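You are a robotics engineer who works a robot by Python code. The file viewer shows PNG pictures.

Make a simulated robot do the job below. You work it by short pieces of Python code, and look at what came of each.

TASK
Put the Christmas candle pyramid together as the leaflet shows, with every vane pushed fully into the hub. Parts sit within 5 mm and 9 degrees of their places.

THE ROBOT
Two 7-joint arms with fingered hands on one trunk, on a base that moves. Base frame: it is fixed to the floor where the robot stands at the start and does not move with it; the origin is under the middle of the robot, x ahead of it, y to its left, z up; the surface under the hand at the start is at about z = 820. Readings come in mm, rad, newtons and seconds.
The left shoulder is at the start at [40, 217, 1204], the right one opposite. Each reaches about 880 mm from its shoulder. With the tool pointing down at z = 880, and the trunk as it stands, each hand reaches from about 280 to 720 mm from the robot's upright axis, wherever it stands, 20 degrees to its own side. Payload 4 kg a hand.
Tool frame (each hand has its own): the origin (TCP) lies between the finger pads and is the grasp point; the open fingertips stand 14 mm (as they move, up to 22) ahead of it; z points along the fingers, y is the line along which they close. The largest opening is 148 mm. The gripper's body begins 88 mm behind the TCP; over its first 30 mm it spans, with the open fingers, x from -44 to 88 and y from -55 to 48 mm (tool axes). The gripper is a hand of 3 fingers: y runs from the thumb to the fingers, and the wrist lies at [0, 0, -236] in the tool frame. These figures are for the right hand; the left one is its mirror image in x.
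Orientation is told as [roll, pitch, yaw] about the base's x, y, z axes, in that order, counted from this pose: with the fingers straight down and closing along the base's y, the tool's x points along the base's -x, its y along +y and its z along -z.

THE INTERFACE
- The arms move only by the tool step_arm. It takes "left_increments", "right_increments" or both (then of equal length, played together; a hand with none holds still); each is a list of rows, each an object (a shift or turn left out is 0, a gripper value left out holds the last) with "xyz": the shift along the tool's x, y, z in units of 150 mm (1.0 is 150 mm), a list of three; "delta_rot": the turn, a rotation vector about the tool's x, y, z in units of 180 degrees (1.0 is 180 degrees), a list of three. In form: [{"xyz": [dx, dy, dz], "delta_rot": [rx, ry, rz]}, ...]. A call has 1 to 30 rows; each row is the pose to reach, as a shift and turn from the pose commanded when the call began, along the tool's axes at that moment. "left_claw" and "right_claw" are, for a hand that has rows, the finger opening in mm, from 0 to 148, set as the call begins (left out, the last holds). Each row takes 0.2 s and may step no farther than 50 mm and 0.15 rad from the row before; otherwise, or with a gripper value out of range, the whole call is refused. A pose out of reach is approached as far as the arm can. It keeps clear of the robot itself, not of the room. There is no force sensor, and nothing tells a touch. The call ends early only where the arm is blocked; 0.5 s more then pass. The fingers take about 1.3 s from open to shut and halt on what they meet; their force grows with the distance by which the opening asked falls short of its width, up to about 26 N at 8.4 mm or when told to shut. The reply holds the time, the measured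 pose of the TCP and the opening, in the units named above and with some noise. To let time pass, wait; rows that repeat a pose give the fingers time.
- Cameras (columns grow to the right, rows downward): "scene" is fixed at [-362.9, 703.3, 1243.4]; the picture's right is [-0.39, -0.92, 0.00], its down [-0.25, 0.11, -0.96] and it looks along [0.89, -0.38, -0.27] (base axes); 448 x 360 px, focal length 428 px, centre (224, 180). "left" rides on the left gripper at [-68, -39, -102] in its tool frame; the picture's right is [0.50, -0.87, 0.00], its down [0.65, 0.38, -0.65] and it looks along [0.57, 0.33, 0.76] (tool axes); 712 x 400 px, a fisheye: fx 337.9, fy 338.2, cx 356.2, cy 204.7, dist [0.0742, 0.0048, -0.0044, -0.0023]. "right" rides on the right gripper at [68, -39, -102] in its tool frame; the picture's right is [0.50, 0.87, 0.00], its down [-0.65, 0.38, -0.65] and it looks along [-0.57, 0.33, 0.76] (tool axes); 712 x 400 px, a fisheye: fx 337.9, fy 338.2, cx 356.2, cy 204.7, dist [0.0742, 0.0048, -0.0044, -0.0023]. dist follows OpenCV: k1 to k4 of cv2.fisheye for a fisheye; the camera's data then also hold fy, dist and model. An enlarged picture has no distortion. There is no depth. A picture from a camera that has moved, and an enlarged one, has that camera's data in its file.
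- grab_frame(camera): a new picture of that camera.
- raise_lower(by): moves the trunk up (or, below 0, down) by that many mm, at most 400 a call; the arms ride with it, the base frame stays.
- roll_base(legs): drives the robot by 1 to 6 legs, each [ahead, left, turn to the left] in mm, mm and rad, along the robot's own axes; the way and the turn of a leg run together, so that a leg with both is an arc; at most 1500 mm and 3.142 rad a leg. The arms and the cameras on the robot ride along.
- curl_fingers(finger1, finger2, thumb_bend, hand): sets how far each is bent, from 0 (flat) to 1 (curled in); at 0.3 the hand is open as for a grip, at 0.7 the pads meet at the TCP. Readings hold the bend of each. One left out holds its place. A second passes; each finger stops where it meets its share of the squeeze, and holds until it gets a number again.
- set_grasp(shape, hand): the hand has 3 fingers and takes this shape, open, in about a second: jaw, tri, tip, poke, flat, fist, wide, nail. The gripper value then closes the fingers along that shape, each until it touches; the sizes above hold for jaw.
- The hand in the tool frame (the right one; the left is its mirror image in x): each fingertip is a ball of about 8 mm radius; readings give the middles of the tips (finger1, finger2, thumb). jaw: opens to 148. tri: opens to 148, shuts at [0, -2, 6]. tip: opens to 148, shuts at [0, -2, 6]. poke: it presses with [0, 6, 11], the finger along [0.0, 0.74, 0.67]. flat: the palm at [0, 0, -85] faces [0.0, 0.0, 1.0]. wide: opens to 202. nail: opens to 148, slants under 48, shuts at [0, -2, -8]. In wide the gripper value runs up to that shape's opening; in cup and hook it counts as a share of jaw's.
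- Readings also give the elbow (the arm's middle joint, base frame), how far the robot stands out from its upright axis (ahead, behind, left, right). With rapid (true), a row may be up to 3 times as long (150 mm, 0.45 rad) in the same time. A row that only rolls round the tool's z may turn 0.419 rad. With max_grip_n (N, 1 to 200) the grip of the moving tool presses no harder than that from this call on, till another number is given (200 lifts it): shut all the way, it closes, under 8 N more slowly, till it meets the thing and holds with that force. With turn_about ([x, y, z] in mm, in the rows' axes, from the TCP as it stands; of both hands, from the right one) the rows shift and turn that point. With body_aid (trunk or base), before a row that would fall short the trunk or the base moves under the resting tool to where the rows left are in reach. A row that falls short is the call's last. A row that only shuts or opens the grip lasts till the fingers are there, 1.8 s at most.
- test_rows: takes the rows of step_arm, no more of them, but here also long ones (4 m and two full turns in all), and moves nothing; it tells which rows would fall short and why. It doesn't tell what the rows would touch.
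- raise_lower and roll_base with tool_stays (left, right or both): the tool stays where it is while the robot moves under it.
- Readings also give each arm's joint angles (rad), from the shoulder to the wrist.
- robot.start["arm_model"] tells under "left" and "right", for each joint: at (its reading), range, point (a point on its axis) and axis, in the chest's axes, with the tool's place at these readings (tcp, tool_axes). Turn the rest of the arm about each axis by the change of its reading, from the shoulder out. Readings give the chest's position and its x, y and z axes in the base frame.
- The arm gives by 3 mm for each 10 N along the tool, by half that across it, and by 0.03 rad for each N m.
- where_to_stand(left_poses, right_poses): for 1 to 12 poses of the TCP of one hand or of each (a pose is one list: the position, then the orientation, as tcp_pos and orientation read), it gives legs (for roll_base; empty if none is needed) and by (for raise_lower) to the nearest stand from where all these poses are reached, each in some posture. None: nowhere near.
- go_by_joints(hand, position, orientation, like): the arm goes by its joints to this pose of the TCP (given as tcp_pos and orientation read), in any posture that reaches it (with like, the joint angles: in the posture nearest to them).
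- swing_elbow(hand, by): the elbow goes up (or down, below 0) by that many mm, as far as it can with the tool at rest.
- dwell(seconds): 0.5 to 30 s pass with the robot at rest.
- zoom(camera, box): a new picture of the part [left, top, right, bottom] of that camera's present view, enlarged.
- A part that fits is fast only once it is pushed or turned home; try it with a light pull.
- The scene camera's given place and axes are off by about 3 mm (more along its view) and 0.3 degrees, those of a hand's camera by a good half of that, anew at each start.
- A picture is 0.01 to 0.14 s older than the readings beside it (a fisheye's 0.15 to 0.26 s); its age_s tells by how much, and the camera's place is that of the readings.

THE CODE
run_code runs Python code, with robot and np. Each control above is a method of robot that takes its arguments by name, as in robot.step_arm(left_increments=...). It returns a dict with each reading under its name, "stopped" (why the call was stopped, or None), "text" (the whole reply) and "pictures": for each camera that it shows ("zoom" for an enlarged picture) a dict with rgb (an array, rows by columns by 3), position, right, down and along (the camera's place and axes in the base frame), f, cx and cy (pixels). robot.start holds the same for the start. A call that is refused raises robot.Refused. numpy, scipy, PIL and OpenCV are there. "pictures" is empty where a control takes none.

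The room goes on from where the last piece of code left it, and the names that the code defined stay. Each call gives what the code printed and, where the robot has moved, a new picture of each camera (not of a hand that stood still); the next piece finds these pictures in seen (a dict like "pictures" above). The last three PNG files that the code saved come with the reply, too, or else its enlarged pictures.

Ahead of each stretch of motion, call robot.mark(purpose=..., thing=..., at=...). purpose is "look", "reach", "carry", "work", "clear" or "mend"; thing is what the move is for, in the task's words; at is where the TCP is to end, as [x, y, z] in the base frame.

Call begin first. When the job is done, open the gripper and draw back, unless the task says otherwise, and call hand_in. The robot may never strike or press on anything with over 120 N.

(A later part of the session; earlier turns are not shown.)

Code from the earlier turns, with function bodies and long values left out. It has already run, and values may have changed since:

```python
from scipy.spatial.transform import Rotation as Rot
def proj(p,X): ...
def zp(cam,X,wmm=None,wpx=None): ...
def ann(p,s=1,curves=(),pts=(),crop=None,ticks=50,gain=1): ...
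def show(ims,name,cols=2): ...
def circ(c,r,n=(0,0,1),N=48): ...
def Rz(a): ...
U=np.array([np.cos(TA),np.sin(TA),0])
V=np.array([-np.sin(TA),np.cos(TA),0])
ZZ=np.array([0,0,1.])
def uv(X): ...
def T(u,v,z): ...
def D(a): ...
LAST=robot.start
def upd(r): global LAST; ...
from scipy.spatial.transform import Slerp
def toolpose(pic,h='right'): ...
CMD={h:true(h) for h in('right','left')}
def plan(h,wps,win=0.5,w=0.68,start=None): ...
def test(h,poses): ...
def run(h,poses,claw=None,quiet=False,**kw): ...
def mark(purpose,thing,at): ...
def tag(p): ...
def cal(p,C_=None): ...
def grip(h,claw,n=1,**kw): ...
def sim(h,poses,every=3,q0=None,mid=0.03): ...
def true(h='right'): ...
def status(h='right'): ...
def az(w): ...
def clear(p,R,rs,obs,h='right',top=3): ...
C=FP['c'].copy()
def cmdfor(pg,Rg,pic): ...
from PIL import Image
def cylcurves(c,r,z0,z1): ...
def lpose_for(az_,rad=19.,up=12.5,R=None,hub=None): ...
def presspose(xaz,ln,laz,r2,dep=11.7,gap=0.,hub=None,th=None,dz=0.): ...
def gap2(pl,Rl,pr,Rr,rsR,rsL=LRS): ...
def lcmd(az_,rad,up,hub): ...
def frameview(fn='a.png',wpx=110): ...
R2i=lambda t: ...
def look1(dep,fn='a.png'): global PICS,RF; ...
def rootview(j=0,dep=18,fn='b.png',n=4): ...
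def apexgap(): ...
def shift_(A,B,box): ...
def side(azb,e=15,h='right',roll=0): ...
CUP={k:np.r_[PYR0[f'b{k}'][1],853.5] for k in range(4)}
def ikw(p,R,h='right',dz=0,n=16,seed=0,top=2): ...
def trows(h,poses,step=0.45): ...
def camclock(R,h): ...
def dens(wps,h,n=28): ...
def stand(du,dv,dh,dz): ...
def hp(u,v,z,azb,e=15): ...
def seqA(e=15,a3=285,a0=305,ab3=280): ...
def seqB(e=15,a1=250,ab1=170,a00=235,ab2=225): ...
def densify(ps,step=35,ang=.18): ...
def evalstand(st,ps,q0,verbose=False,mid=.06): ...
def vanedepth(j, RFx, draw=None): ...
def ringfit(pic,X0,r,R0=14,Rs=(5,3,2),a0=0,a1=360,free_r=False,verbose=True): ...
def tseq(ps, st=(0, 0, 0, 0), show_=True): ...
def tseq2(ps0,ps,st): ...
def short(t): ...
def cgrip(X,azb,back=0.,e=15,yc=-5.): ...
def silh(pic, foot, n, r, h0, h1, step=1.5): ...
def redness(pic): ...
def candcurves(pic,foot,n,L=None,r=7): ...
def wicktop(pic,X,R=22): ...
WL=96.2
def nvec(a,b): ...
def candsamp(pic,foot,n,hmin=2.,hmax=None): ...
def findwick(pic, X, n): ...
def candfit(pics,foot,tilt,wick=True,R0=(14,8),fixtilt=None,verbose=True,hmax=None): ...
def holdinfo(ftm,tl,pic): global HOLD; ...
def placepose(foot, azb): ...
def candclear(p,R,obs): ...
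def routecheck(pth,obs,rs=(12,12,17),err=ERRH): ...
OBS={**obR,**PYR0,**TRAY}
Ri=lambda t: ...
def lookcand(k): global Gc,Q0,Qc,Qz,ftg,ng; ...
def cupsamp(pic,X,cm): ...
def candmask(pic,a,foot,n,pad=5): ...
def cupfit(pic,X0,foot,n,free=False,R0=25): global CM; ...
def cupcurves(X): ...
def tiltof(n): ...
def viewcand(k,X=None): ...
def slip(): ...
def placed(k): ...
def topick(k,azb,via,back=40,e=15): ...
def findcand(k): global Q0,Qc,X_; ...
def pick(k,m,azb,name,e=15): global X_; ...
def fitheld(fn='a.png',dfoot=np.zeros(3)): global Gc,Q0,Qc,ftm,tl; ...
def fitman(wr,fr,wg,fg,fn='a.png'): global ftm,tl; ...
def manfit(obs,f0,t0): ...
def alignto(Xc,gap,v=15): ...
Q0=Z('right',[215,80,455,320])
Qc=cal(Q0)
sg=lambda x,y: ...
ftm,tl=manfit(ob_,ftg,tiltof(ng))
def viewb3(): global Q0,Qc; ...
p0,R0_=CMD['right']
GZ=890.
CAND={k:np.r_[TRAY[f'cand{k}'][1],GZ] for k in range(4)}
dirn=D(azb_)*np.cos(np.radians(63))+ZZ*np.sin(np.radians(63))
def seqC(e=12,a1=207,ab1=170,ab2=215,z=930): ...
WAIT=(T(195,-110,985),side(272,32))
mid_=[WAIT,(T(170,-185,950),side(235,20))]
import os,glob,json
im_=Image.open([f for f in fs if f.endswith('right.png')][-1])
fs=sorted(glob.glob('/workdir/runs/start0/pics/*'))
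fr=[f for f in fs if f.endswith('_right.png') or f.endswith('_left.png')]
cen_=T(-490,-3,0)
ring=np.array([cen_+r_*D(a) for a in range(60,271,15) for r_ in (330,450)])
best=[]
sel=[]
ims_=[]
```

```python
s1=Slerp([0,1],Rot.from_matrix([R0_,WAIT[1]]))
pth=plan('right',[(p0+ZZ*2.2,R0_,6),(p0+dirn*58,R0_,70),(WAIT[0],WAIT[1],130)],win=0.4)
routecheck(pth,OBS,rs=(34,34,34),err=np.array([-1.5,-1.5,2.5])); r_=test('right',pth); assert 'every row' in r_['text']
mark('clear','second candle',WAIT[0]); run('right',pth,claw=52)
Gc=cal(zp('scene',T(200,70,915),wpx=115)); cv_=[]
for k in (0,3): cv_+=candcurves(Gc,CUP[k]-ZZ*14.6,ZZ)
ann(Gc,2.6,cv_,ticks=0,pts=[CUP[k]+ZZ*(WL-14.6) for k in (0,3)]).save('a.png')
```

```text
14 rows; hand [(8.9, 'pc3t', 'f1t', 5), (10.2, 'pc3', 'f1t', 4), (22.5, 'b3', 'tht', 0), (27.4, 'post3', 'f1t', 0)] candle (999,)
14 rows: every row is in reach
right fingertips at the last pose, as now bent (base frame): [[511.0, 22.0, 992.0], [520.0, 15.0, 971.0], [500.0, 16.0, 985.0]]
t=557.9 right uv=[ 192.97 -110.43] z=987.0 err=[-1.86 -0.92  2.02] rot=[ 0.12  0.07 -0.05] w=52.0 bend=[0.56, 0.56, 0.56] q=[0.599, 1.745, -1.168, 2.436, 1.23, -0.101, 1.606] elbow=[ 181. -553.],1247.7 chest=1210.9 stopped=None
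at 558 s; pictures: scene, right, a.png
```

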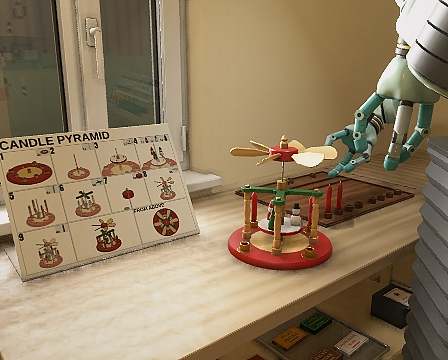

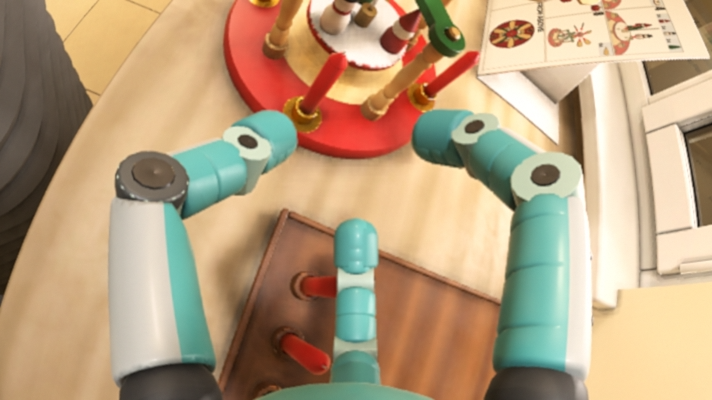

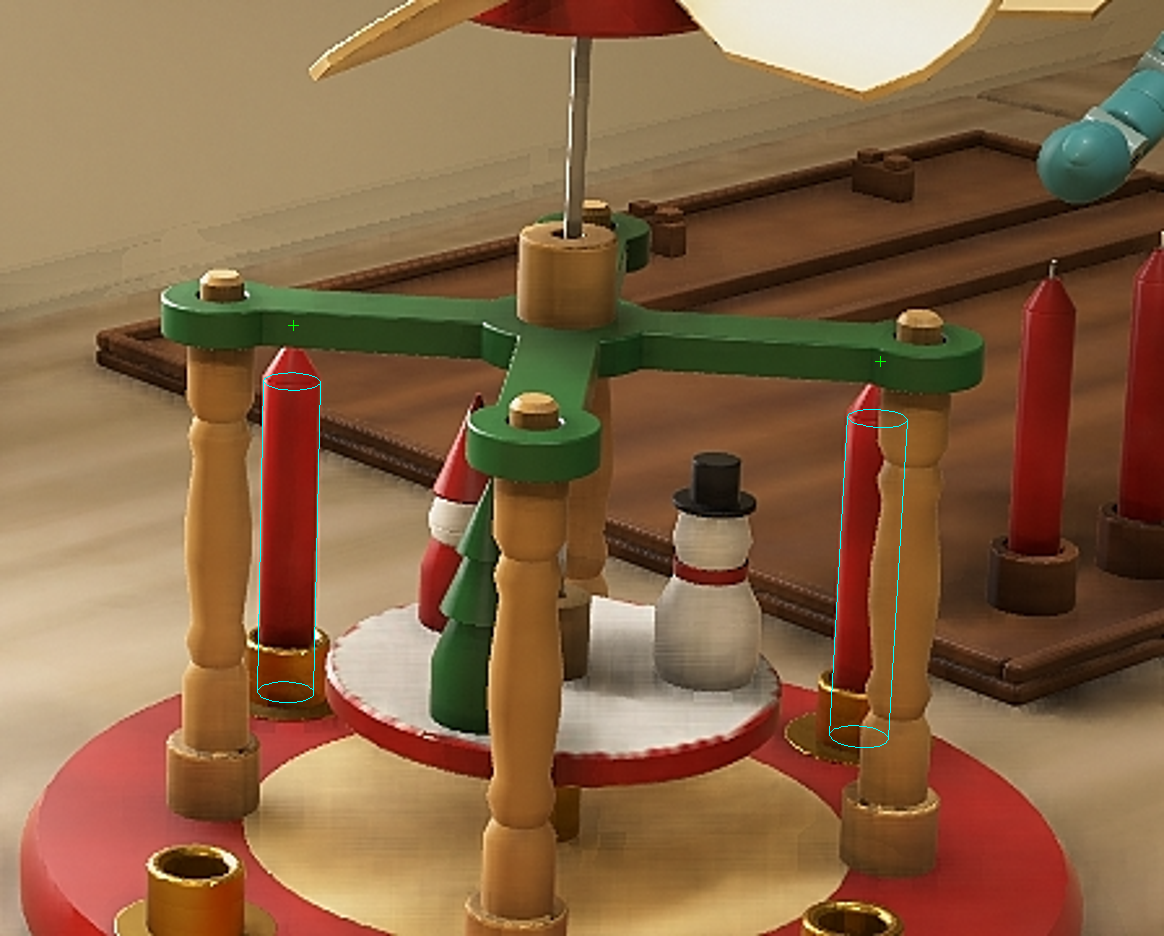

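```python
st=(-230,165,0,0); t_=tseq2([],mid_+seqC(),st); print(short(t_)); assert 'every row' in t_
hd=LAST['robot x, y, heading'][2]; dW=U*st[0]+V*st[1]; ah=np.array([np.cos(hd),np.sin(hd),0]); lf=np.array([-np.sin(hd),np.cos(hd),0]); leg=[float(dW@ah),float(dW@lf),0.]; print(leg)
mark('reach','third candle, from a stand that reaches the near cups',CAND[1])
r=upd(robot.roll_base(legs=[leg],tool_stays='right')); print(r['text'][:900])
pL_old=CMD['left']; status('right'); status('left')
```

```text
OK
[-42.32163734080223, 279.8819019029162, 0.0]
time: 559.1
left_tcp_pos: [147.2, 193.7, 1100.8]
left_orientation: [0.121, 0.125, -2.296]
left_width: 27.7
left_shape: fingers
left_bend: [0.67, 0.47, 0.56]
left_fingertips: [[-11.0, 6.2, 5.8], [44.2, 25.8, 5.5], [0.6, -35.1, 5.4]]
left_joint angles: [1.686, 0.66, -1.178, 2.414, -1.993, 2.077, 2.459]
left_elbow: [-105.8, 354.6, 1260.7]
right_tcp_pos: [510.7, 14.1, 987.0]
right_orientation: [0.0, 1.014, -1.288]
right_width: 52.0
right_shape: jaw
right_bend: [0.56, 0.56, 0.56]
right_fingertips: [[29.1, 17.2, 6.0], [-27.6, 16.9, 6.1], [0.2, -34.4, 6.2]]
right_joint angles: [0.386, 1.773, -1.004, 2.417, 1.243, -0.019, 1.55]
right_elbow: [598.1, -411.4, 1264.2]
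trunk travel left (down, up): [-384.0, 122.0]
robot x, y, heading: [83.4, -149.8, 1.041]
stands out: [418.0, 276.0, 490.0, 653.0]
chest position: [85.2, -148.3, 1212.7]
chest axes: [[0.5044, 0.8634, -0.0032], [-0.8634, 0.5045, 0.0016],
t=559.1 right uv=[ 194.35 -112.01] z=986.3 err=[-0.13 -2.11  1.27] rot=[ 0.16  0.03 -0.11] w=52.0 bend=[0.56, 0.56, 0.56] q=[0.386, 1.773, -1.004, 2.417, 1.243, -0.019, 1.55] elbow=[ 174. -546.],1264.2 chest=1212.7 stopped=None
t=559.1 left uv=[-113.98  150.05] z=1100.3 err=[-3.86 -0.94  0.28] rot=[-0.03  0.18 -0.33] w=27.7 bend=[0.67, 0.47, 0.56] q=[1.686, 0.66, -1.178, 2.414, -1.993, 2.077, 2.459] elbow=[-319.  370.],1260.7 chest=1212.7 stopped=None
at 559 s; pictures: scene, left
```

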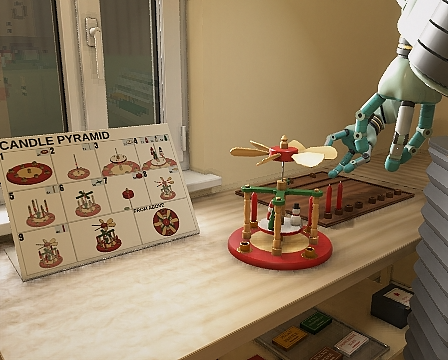

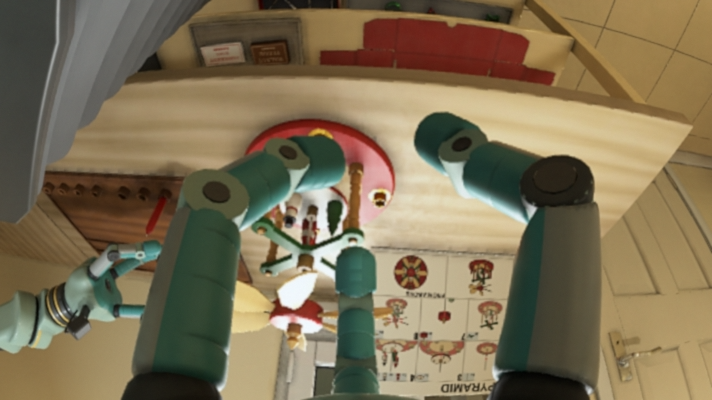

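```python
print(r['stopped']); print(r['text'][850:])
```

```text
None
5044, 0.8634, -0.0032], [-0.8634, 0.5045, 0.0016], [0.003, 0.0019, 1.0]]
cut short: leg 1
at 559 s; pictures: none, as the robot has not moved
```

```python
CMD['right']=(np.array(LAST['right_tcp_pos'])-[-1.0,-1.5,1.3],CMD['right'][1])
AX0=np.r_[LAST['robot x, y, heading'][:2],0]
OBS['sweep']=('cyl',C[:2],123.,1020.,1062.)
pt,Rt=true('right')
for st in [(-230,165,0,0),(-245,150,0,0),(-255,160,0,0)]:
    dW=U*st[0]+V*st[1]; cs=sum([clear(pt+dW*f,Rt,[34]*3,OBS,top=3) for f in np.linspace(0,1,30)],[])
    print(st,min(cs),min(c for c in cs if c[1].startswith(('pc','cand','wick'))) if any(c[1].startswith(('pc','cand','wick')) for c in cs) else None,short(tseq2([],[(T(100,-150,965),side(235,20))]+seqC(),st)))
```

```text
(-230, 165, 0, 0) (7.1, 'sweep', 'f1d') (30.6, 'wick0', 'f2d') OK
(-245, 150, 0, 0) (16.6, 'sweep', 'f1t') (30.6, 'wick0', 'f2d') OK
(-255, 160, 0, 0) (15.3, 'sweep', 'f1d') (30.6, 'wick0', 'f2d') OK
at 559 s; pictures: scene
```

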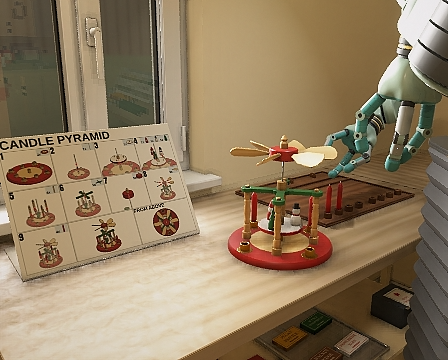

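```python
hd=LAST['robot x, y, heading'][2]
def legfor(st):
    dW=U*st[0]+V*st[1]; th=np.radians(st[2]); M=Rz(np.degrees(hd+th/2)); l=M.T@dW/(np.sinc(th/2/np.pi)); return [float(l[0]),float(l[1]),float(th)]
def ride(leg,p,R,f):
    th=leg[2]*f; d=Rz(np.degrees(hd+th/2))@np.array([leg[0],leg[1],0])*f*np.sinc(th/2/np.pi); M=Rz(np.degrees(th)); return AX0+d+M@(p-AX0),M@R
for st in [(-260,125,0,0),(-200,190,-12,0),(-210,200,-15,0),(-190,210,-20,0),(-220,180,-10,0),(-220,220,-20,0),(-190,230,-25,0),(-230,200,-15,0)]:
    leg=legfor(st); cs=sum([clear(*ride(leg,pt,Rt,f),[34]*3,OBS,top=3) for f in np.linspace(0,1,20)],[]); pe,Re=ride(leg,pt,Rt,1)
    print(st,np.round(leg,2),min(cs),uv(pe).round(),short(tseq2([],[(T(120,-160,955),side(230,20))]+seqC(),st)),'|',short(tseq2([],[(T(120,-160,955),side(230,20))]+seqC(e=20),st)))
```

```text
(-260, 125, 0, 0) [-93.82 272.81   0.  ] (27.2, 'sweep', 'f1t') [-66.  13.] OK | OK
(-200, 190, -12, 0) [-34.27 274.23  -0.21] (30.6, 'wick0', 'f2d') [ -4. -17.] OK | row 6: joint 4 at its end (1 is at the shoulder)
(-210, 200, -15, 0) [-43.25 287.6   -0.26] (30.6, 'wick0', 'f2d') [-17. -31.] OK | row 12: joint 4 at its end (1 is at the shoulder)
(-190, 210, -20, 0) [-33.67 282.64  -0.35] (30.6, 'wick0', 'f2d') [ -5. -60.] OK | row 6: joint 4 at its end (1 is at the shoulder)
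(-220, 180, -10, 0) [-51.21 279.97  -0.17] (30.6, 'wick0', 'f2d') [-23. -11.] OK | row 12: joint 4 at its end (1 is at the shoulder)
(-220, 220, -20, 0) [-52.45 308.28  -0.35] (30.6, 'wick0', 'f2d') [-35. -50.] OK | OK
(-190, 230, -25, 0) [-35.16 298.65  -0.44] (30.6, 'wick0', 'f2d') [-15. -79.] OK | OK
(-230, 200, -15, 0) [-59.09 299.9   -0.26] (30.6, 'wick0', 'f2d') [-37. -31.] OK | OK
at 559 s; pictures: scene
```

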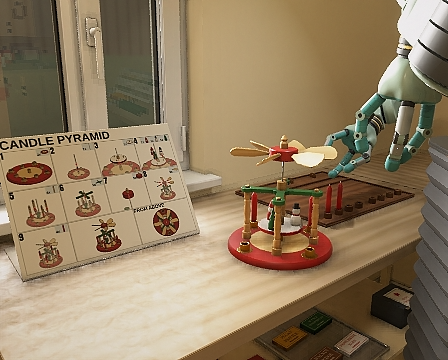

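```python
st=(-230,200,-15,0); leg=legfor(st); pe,Re=ride(leg,pt,Rt,1)
b0_=np.array(LAST['robot x, y, heading']); cmd_old=dict(CMD)
mark('reach','third candle, from a stand that reaches the near cups',CAND[1])
r=upd(robot.roll_base(legs=[leg])); print(r['stopped'],r['text'][-120:]); b1_=np.array(LAST['robot x, y, heading']); print(b0_,b1_,uv(np.r_[b1_[:2],0]))
M=Rz(np.degrees(b1_[2]-b0_[2]))
for h in ('right','left'):
    p_,R_=cmd_old[h]; CMD[h]=(np.r_[b1_[:2],0]+M@(p_-np.r_[b0_[:2],0]),M@R_); status(h)
AX0=np.r_[b1_[:2],0]
```

```text
None sition: [-191.0, -9.9, 1212.1]
chest axes: [[0.7129, 0.7013, -0.0027], [-0.7013, 0.7129, -0.0001], [0.0018, 0.002, 1.0]]
[  83.4  -149.8     1.04] [-192.5   -14.9     0.78] [-494.22   33.11]
t=561.7 right uv=[-40.29 -29.07] z=986.2 err=[-1.4   3.96  0.5 ] rot=[ 0.02 -0.06 -0.15] w=52.0 bend=[0.56, 0.56, 0.56] q=[0.387, 1.775, -1.005, 2.419, 1.243, -0.021, 1.55] elbow=[-169. -445.],1264.4 chest=1212.1 stopped=None
t=561.7 left uv=[-269.52  304.39] z=1101.4 err=[-4.    4.81  1.45] rot=[-0.04 -0.01 -0.29] w=27.7 bend=[0.67, 0.47, 0.56] q=[1.686, 0.661, -1.178, 2.414, -1.993, 2.077, 2.459] elbow=[-410.  571.],1259.7 chest=1212.1 stopped=None
at 562 s; pictures: scene, right, left
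```

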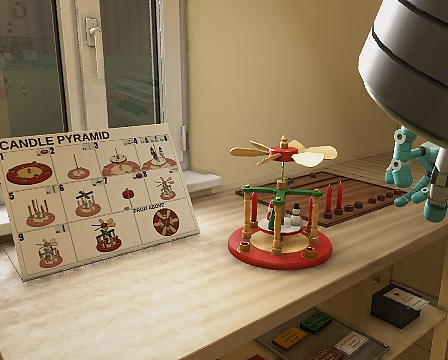

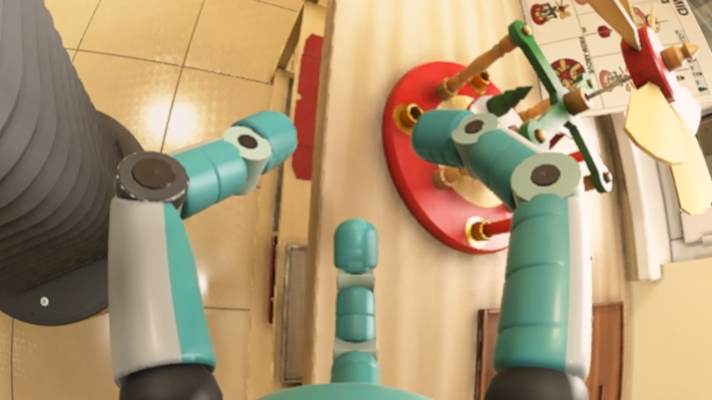

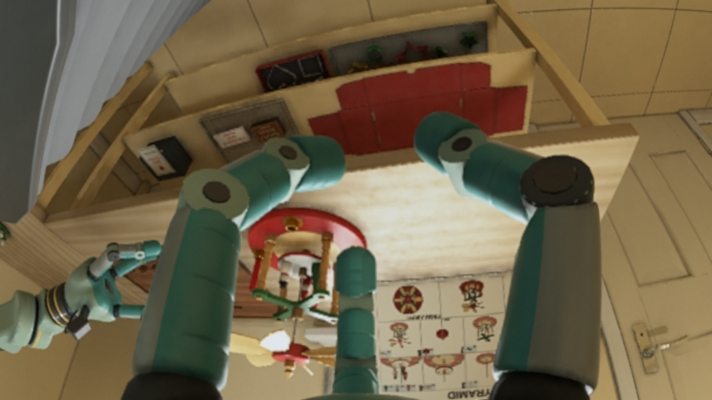

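```python
pt,Rt=true('right'); CMD['right']=(pt-np.array([-1.3,-1.,1.2]),CMD['right'][1])
Qz=cal(zp('right',CUP[2],wpx=119)); Qy=cal(zp('right',CUP[3],wpx=119))
X2=cupfit(Qz,CUP[2],T(0,0,0),ZZ,R0=40); X3=cupfit(Qy,CUP[3],CUP[3]-ZZ*14,ZZ,R0=40)
show([ann(Qz,1.2,cupcurves(X2)),ann(Qy,1.2,cupcurves(X3))],'a.png')
def cgrip(X,azb,back=0.,e=15,yc=-5.,zc=7.3):
    R=side(azb,e); return X-R@[0,yc,zc]-R[:,2]*back,R
pg,Rg=cgrip(CAND[1],205,e=11); ph=pg-Rg[:,2]*42+ZZ*4-np.array([-1.5,-1,1.2]); p0,R0_=CMD['right']; s1=Slerp([0,1],Rot.from_matrix([R0_,Rg]))
pth=plan('right',[(T(110,-190,935),s1(.75).as_matrix(),200),(ph-Rg[:,2]*25+ZZ*6,Rg,170),(ph,Rg,100)],win=0.5)
routecheck(pth,OBS,rs=(34,34,34)); test('right',pth)
print(short(tseq2(pth[1::3]+[pth[-1]],seqC()[1:],(0,0,0,0))))
```

```text
cup shift [-1.31  3.83] [(52, 0.3), (17, 1.2), (23, 0.8), (17, 2.1)] {}
cup shift [-1.24  3.58] [(71, 0.4), (21, 1.0), (4, 2.1), (9, 1.1)] {}
12 rows; hand [(29.9, 'cand1', 'f1t', 11), (31.3, 'ccup2', 'f2t', 11), (32.6, 'floor', 'f2m', 11), (34.2, 'wick1', 'f1t', 11)] candle (999,)
12 rows: every row is in reach
right fingertips at the last pose, as now bent (base frame): [[552.0, -91.0, 931.0], [544.0, -98.0, 874.0], [516.0, -55.0, 902.0]]
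OK
at 562 s; pictures: scene, a.png
```

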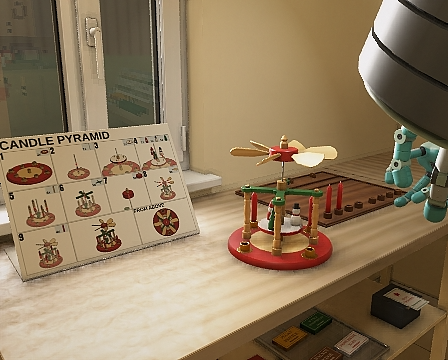

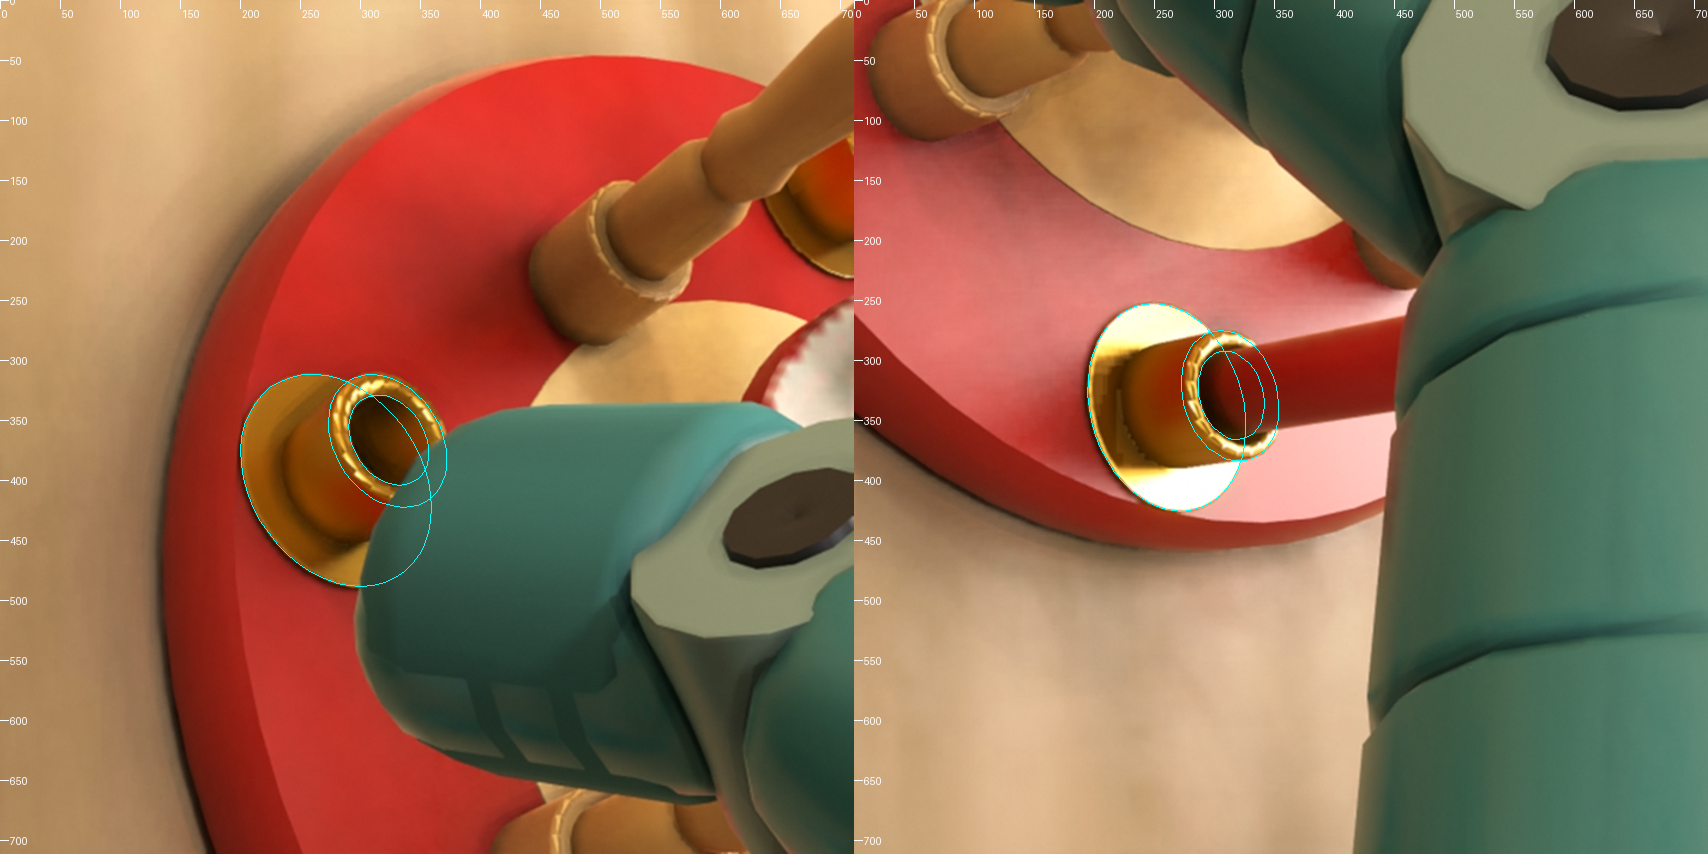

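```python
ODO=U*-1.3+V*3.7
cal0=cal
def cal(p,C_=None):
    if p.get('cal'): return p
    q=cal0(p,C_)
    if tag(p)=='scene': q['position']=q['position']+ODO; q['isscene']=True
    return q
tag0=tag
def tag(p): return 'scene' if p.get('isscene') or p.get('cam')=='scene' else tag0(p)
CUP0=dict(CUP); CAND0=dict(CAND); CUP={k:v+ODO for k,v in CUP0.items()}; CAND={k:v+ODO for k,v in CAND0.items()}
def shiftob(o,d):
    if o[0]=='cyl': return ('cyl',np.array(o[1])+d[:2],*o[2:])
    if o[0]=='cap': return ('cap',o[1]+d,o[2]+d,o[3])
    return ('plate',o[1]+d,o[2])
OBS={k:shiftob(o,ODO) for k,o in OBS.items()}
pg,Rg=cgrip(CAND[1],205,e=11); ph=pg-Rg[:,2]*42+ZZ*4-np.array([-1.5,-1,1.2])
pth=plan('right',[(T(110,-190,935),s1(.75).as_matrix(),200),(ph-Rg[:,2]*25+ZZ*6,Rg,170),(ph,Rg,100)],win=0.5)
mark('reach','third candle',pg); run('right',pth,claw=48)
def findcand(k):
    global Q0,Qc
    Q0=zp('right',CAND[k]-ZZ*10,wpx=175); Qc=cal(Q0); ft=np.r_[CAND[k][:2],826.8]
    cp=ringfit(Qc,np.r_[CAND[k][:2],841.5],11.6,R0=30,a0=az(np.array(Qc['position'])-ft)+14.3-120,a1=az(np.array(Qc['position'])-ft)+14.3+120)
    f_,t_,P_=candfit([Qc],np.r_[cp[:2],826.8],np.zeros(2),wick=1,fixtilt=.3)
    m=f_+nvec(*t_)*63; print('cand mid',(uv(m)-uv(CAND[k])).round(1),m[2].round(1))
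    Gc=cal(zp('scene',CAND[k]-ZZ*10,wpx=74))
    show([ann(Qc,1.25,candcurves(Qc,f_,nvec(*t_))+[circ(cp,11.6)],pts=[f_+nvec(*t_)*WL]),ann(Gc,2,candcurves(Gc,f_,nvec(*t_)))],'a.png'); return m,cp
m_,cp=findcand(1)
```

```text
t=564.8 right uv=[ 189.95 -210.71] z=903.8 err=[ 0.28 -4.64  1.62] rot=[ 0.16  0.1  -0.14] w=48.4 bend=[0.57, 0.57, 0.57] q=[1.134, 1.508, -2.101, 1.789, 1.71, 1.004, 0.873] elbow=[-134. -425.],1181.0 chest=1211.2 stopped=None
ring [ 1.35 -3.65] r 11.6 n 43 med 0.61
foot [ 233.91 -185.39] 825.87 tilt [-0.03  0.14] cam [] [(107, 0.16)] sd [0.21 0.1  0.23 0.18 0.05]
cand mid [ 3.  -3.5] 888.9
at 565 s; pictures: scene, right, a.png
```

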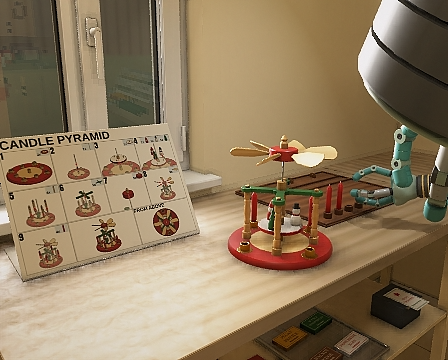

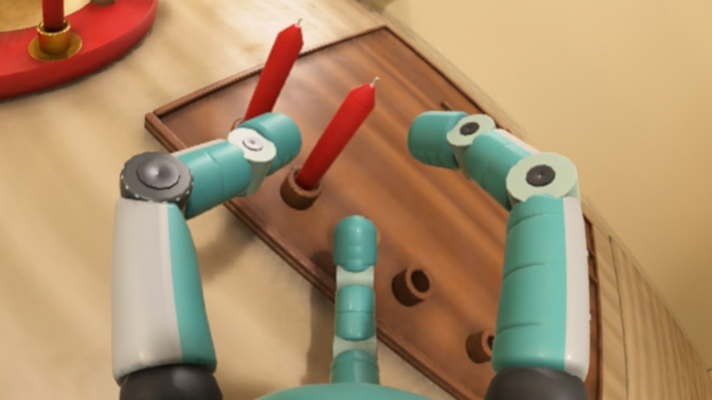

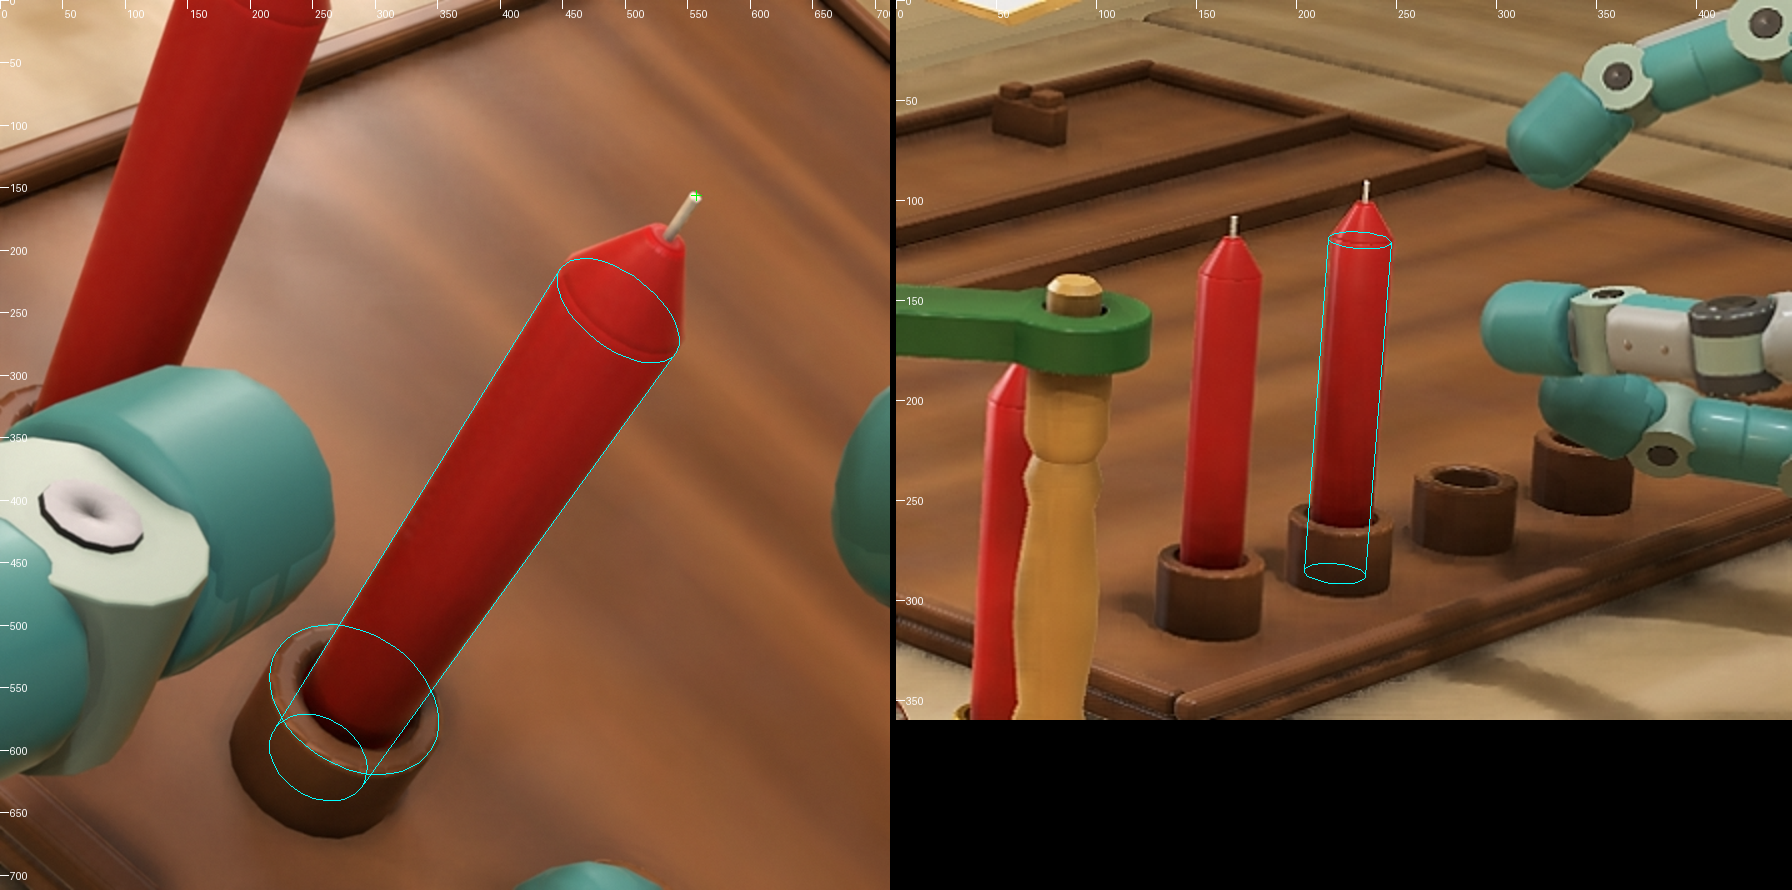

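```python
OBS={k:shiftob(o,-ODO) for k,o in OBS.items()}; ODO=np.zeros(3); CUP=dict(CUP0); CAND=dict(CAND0)
def onheight(m,z=889.8):
    e=m-np.array(Qc['position']); return m+e*(z-m[2])/e[2]
m2=onheight(m_); print(uv(m2),uv(cp)); X_=np.r_[(m2[:2]*2+cp[:2])/3,GZ]
def approach(X,azb,name,e=11):
    pg,Rg=cgrip(X,azb,e=e); p1,R1=cmdfor(pg,Rg,Q0)
    mark('reach',name,p1); run('right',plan('right',[(p1-Rg[:,2]*14,R1,70),(p1,R1,35)],win=0.3))
def relcand(X):
    global Q0,Qc
    true('right'); Q0=zp('right',X-ZZ*10,wpx=215); Qc=cal(Q0); f_,t_,P_=candfit([Qc],np.r_[X[:2],826.8],np.zeros(2),wick=1,fixtilt=.3); m=onheight(f_+nvec(*t_)*63); pt,Rt=toolpose(Q0)
    rel=Rt.T@(m-pt); b=Rt.T@ZZ; rel=rel-b*rel[0]/b[0]; print('candle in tool',rel.round(1),'by map',(Rt.T@(X-pt)).round(1))
    Gc=cal(zp('scene',X-ZZ*10,wpx=74)); show([ann(Qc,1.25,candcurves(Qc,f_,nvec(*t_)),pts=[f_+nvec(*t_)*WL]),ann(Gc,2)],'a.png'); return rel
approach(X_,205,'third candle'); rel=relcand(X_)
```

```text
[ 232.6  -185.47] [ 232.21 -185.42]
t=566.4 right uv=[ 227.15 -192.04] z=890.6 err=[-0.68 -3.4   0.34] rot=[ 0.17 -0.16 -0.24] w=48.4 bend=[0.57, 0.57, 0.57] q=[1.131, 1.403, -2.073, 1.655, 1.745, 0.969, 0.922] elbow=[-108. -403.],1160.1 chest=1211.2 stopped=None
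foot [ 232.38 -183.91] 826.66 tilt [0.19 0.1 ] cam [] [(74, 0.35)] sd [0.24 0.1  0.38 0.26 0.07]
candle in tool [ 0.  -5.5  7.1] by map [ 0.5 -4.   6.3]
at 566 s; pictures: scene, right, a.png
```

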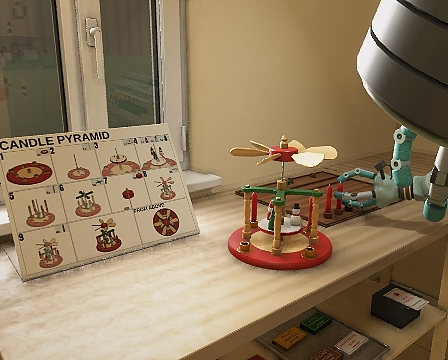

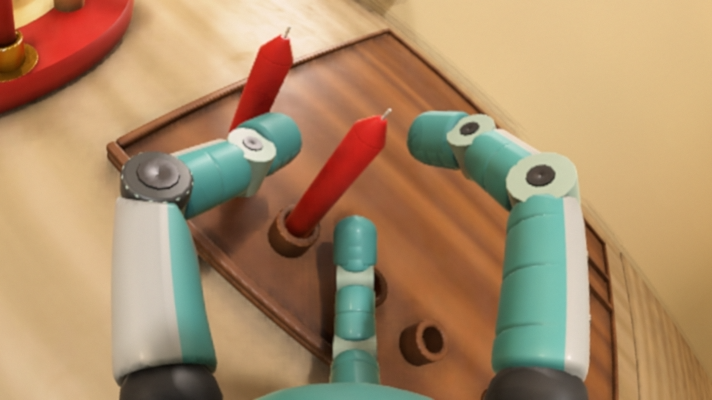

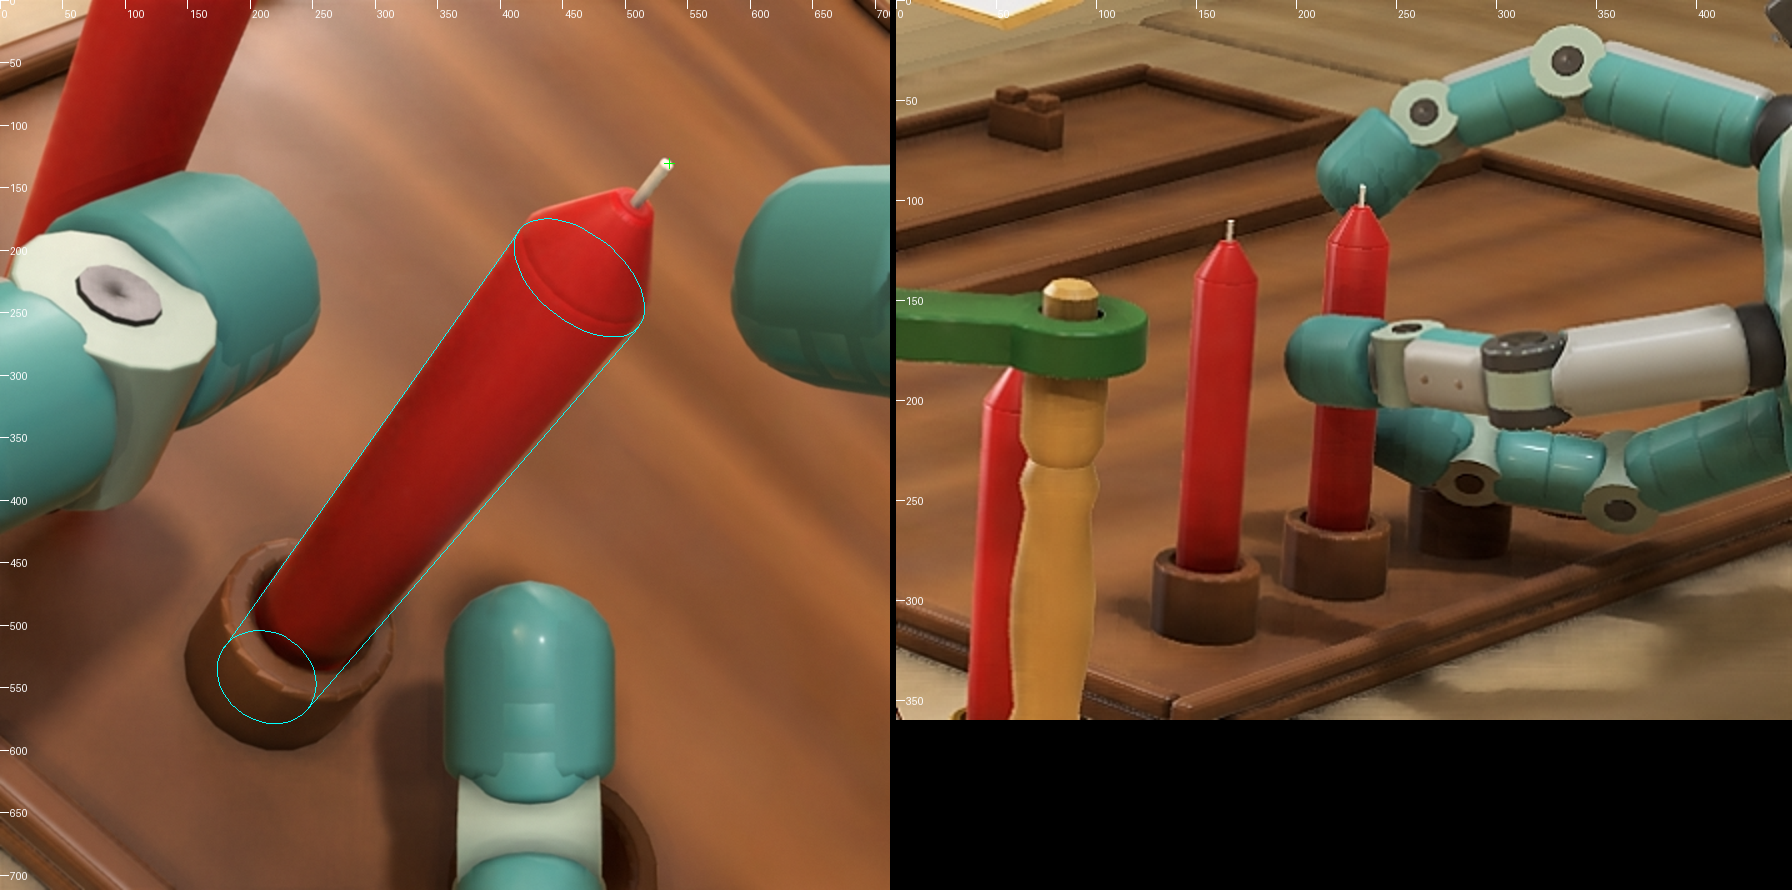

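```python
grip('right',0,max_grip_n=7); print(LAST['right_fingertips'])
def fitgrip(X):
    global Q0,Qc,Gc,ftm,tl
    true('right'); Q0=zp('right',X-ZZ*10,wpx=215); Qc=cal(Q0); Gc=cal(zp('scene',X-ZZ*10,wpx=74))
    ftm,tl,P_=candfit([Qc,Gc],np.r_[X[:2],826.8],np.zeros(2)); ftm,tl,P_=candfit([Qc,Gc],ftm,tl); n_=nvec(*tl)
    show([ann(P_[0],1.25,candcurves(P_[0],ftm,n_),pts=[ftm+n_*WL]),ann(P_[1],2,candcurves(P_[1],ftm,n_),pts=[ftm+n_*WL])],'a.png')
    pt,Rt=toolpose(Q0); a=Rt.T@(ftm-pt); b=Rt.T@n_; print('foot in tool',a,'axis',b,'e',np.degrees(np.arcsin(-b[2])).round(1),'at x=0',a-b*a[0]/b[0])
fitgrip(X_+V*1.5)
```

```text
t=568.2 right uv=[ 227.  -192.3] z=890.8 err=[-0.76 -3.69  0.55] rot=[ 0.16 -0.2  -0.31] w=15.4 bend=[0.7, 0.7, 0.65] q=[1.131, 1.405, -2.073, 1.655, 1.747, 0.967, 0.922] elbow=[-108. -403.],1163.6 chest=1211.2 stopped=None
[[6.4, 6.3, 3.6], [-8.1, 5.5, 3.4], [-0.8, -16.1, 4.9]]
foot [ 234.06 -184.42] 826.43 tilt [-2.67 -0.97] cam [ 0.04 -2.63] [(79, 0.57), (52, 0.83)] sd [0.2  0.09 0.25 0.17 0.05]
foot [ 234.34 -184.4 ] 827.06 tilt [-3.43 -1.04] cam [-2.64  0.21] [(82, 0.67), (80, 0.94)] sd [0.18 0.08 0.27 0.17 0.05]
foot in tool [-61.1   -4.57  20.39] axis [ 0.97 -0.01 -0.25] e 14.3 at x=0 [ 0.   -4.93  4.81]
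at 568 s; pictures: scene, right, a.png
```

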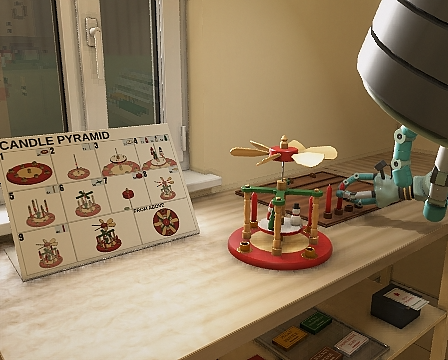

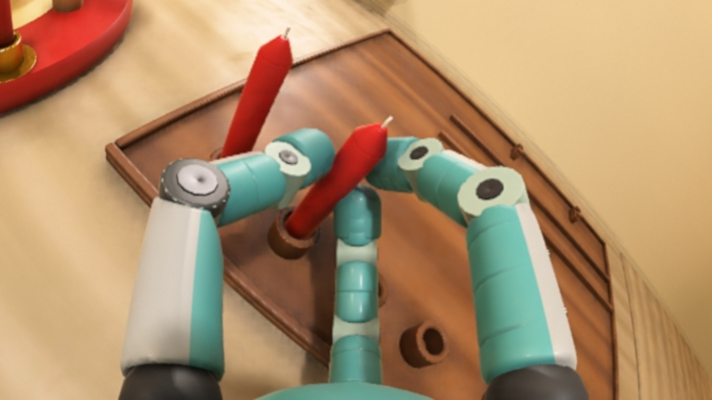

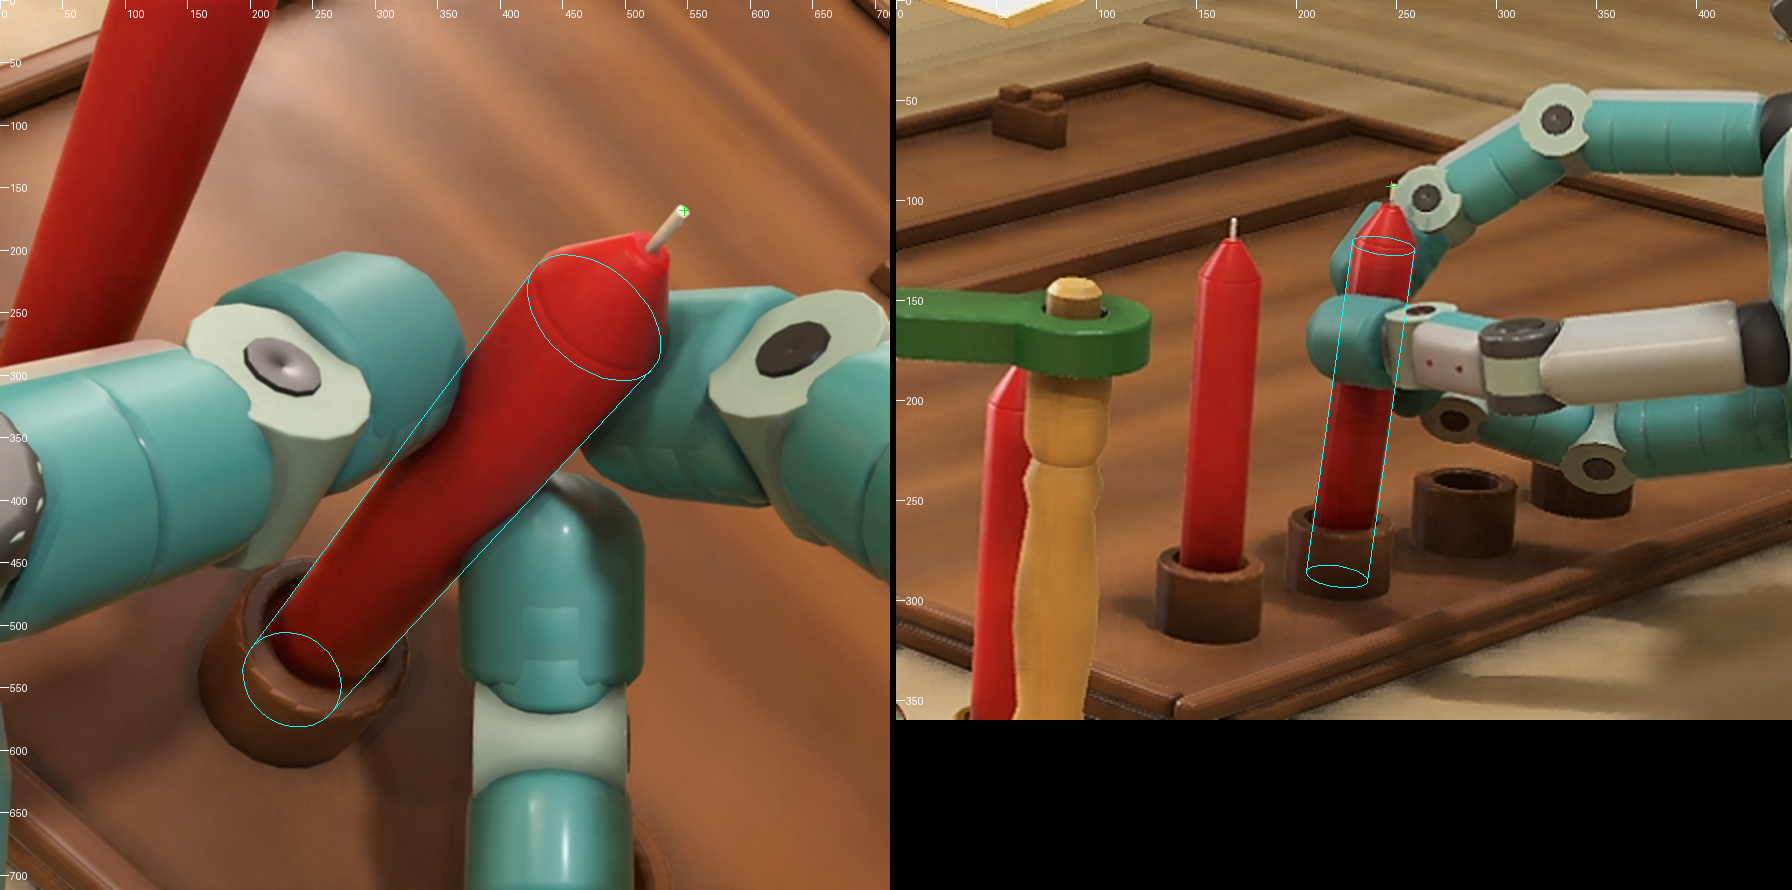

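```python
holdinfo(ftm,tl,Q0); [OBS.pop(k) for k in ('cand1','wick1')]
for a_ in (155,160,165,170,175): print(a_,clear(*placepose(CUP[1]-ZZ*14,a_),[32]*3,OBS,top=3),clear(*placepose(CUP[1]+ZZ*10,a_),[9,9,16],OBS,top=2))
EB=np.array([0.,-3.5,1.])
def carrypath(k,azb,via):
    pH,RH=placepose(CUP[k]+ZZ*9,azb); pH=pH-EB; p0,R0_=CMD['right']
    w=[(p0+ZZ*18,R0_,35),(p0+ZZ*38-R0_[:,2]*10,R0_,80)]+[(X,placepose(CUP[k],a)[1],v) for X,a,v in via]+[(pH,RH,70)]
    return plan('right',w,win=0.5),pH
for a1 in (162,168):
    pH,_=placepose(CUP[1]+ZZ*9,a1)
    pth,pH=carrypath(1,a1,[(T(110,-135,938),215,190),(T(15,40,938),218,220),(T(40,205,938),198,220),(pH+D(140)*42+ZZ*8,a1+2,170)])
    routecheck(pth[3:],{k:o for k,o in OBS.items() if k not in('ccup1',)},rs=(9,9,16),err=EB) ; test('right',pth)
```

```text
155 [(8.9, 'xarm130', 'f1m'), (11.3, 'post2', 'f1m'), (14.0, 'ten2', 'f1m')] [(17.1, 'xarm130', 'f1m'), (18.4, 'ten2', 'f1m')]
160 [(6.6, 'xarm130', 'f1m'), (8.5, 'post2', 'f1m'), (11.2, 'ten2', 'f1m')] [(14.7, 'xarm130', 'f1m'), (14.8, 'post2', 'f2m')]
165 [(4.1, 'xarm130', 'f1p'), (6.4, 'post2', 'f1m'), (9.1, 'ten2', 'f1m')] [(9.7, 'post2', 'f2m'), (13.0, 'ten2', 'f1m')]
170 [(0.2, 'xarm130', 'f1p'), (1.3, 'post2', 'f2m'), (6.2, 'ten2', 'f1p')] [(4.7, 'post2', 'f2m'), (10.0, 'ten2', 'f1p')]
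175 [(-4.1, 'post2', 'f2m'), (-3.9, 'xarm130', 'f1p'), (2.0, 'ten2', 'f1p')] [(-0.0, 'post2', 'f2m'), (5.9, 'ten2', 'f1p')]
23 rows; hand [(12.7, 'post2', 'f2m', 22), (13.5, 'xarm130', 'f1m', 22), (14.3, 'ten2', 'f1m', 22), (22.1, 'cand0', 'tht', 0)] candle (7.0, 'b1', 22)
26 rows: every row is in reach
right fingertips at the last pose, as now bent (base frame): [[430.0, 301.0, 932.0], [426.0, 302.0, 919.0], [431.0, 323.0, 926.0]]
22 rows; hand [(6.7, 'post2', 'f2m', 21), (11.0, 'xarm130', 'f1p', 21), (11.1, 'ten2', 'f1p', 21), (22.2, 'cand0', 'tht', 0)] candle (7.0, 'b1', 21)
25 rows: every row is in reach
right fingertips at the last pose, as now bent (base frame): [[431.0, 301.0, 932.0], [427.0, 301.0, 919.0], [430.0, 323.0, 926.0]]
at 568 s; pictures: scene
```

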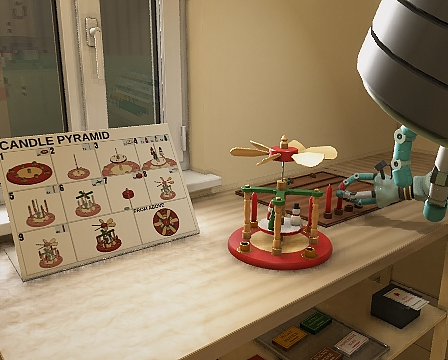

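```python
for a1 in (142,148,154):
    pH,_=placepose(CUP[1]+ZZ*9,a1)
    pth,pH=carrypath(1,a1,[(T(110,-135,938),215,190),(T(15,40,938),215,220),(T(45,215,938),188,220),(pH+D(130)*45+ZZ*8,a1+3,170)])
    routecheck(pth[3:],{k:o for k,o in OBS.items() if k not in('ccup1',)},rs=(9,9,16),err=EB)
    tail=[(pH-ZZ*25,pth[-1][1]),(pH-ZZ*15+D(a1)*50,pth[-1][1])]
    print(a1,trows('right',pth+tail),clear(*placepose(CUP[1]-ZZ*14,a1),[30]*3,OBS,top=2))
sim('right',pth,every=4)
```

```text
25 rows; hand [(22.1, 'cand0', 'tht', 0), (24.4, 'xarm130', 'f1m', 24), (27.2, 'ten2', 'f1m', 24), (28.0, 'post2', 'f1m', 24)] candle (7.0, 'b1', 24)
142 every row is in reach [(16.6, 'b1', 'f2t'), (17.7, 'xarm130', 'f1m')]
24 rows; hand [(20.6, 'xarm130', 'f1m', 23), (22.1, 'cand0', 'tht', 0), (22.9, 'ten2', 'f1m', 23), (24.1, 'post2', 'f1m', 23)] candle (7.0, 'b1', 23)
148 every row is in reach [(13.5, 'xarm130', 'f1m'), (16.3, 'post2', 'f1m')]
23 rows; hand [(17.1, 'xarm130', 'f1m', 22), (18.9, 'ten2', 'f1m', 22), (20.6, 'post2', 'f1m', 22), (22.1, 'cand0', 'tht', 0)] candle (7.0, 'b1', 22)
154 every row is in reach [(9.8, 'xarm130', 'f1m'), (12.3, 'post2', 'f1m')]
0 [ 229. -189.] 892.0 [ 1.12  1.39 -2.05  1.64  1.76  0.94  0.92] e 0.0 elb [-106. -401.] 1159.0 wr [  19. -287.] 937.0
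4 [ 218. -189.] 923.0 [ 1.11  1.48 -1.95  1.76  1.82  0.86  0.85] e 0.0 elb [-126. -420.] 1174.0 wr [   9. -289.] 968.0
8 [ 107. -121.] 937.0 [ 1.02  1.57 -1.92  2.16  1.89  0.92  0.53] e 0.0 elb [-151. -439.] 1188.0 wr [ -81. -250.] 995.0
12 [27. 27.] 938.0 [ 0.92  1.16 -1.85  2.44  1.99  1.6  -0.22] e 0.0 elb [ -73. -344.] 1100.0 wr [-162. -100.] 996.0
16 [ 44. 189.] 938.0 [ 0.86  0.43 -1.49  2.05  1.74  2.47 -0.97] e 0.0 elb [ -61. -107.] 988.0 wr [-180.  146.] 996.0
20 [137. 226.] 935.0 [ 0.92  0.08 -1.22  1.29  1.71  2.49 -0.93] e 0.0 elb [-94.  18.] 998.0 wr [-80. 297.] 993.0
24 [181. 200.] 926.0 [ 0.93  0.04 -1.11  1.06  1.79  2.32 -0.78] e 0.0 elb [-96.  30.] 1005.0 wr [-24. 300.] 984.0
25 [183. 198.] 926.0 [ 0.93  0.04 -1.09  1.05  1.79  2.3  -0.78] e 0.0 elb [-96.  30.] 1003.0 wr [-22. 298.] 984.0
at 568 s; pictures: scene
```

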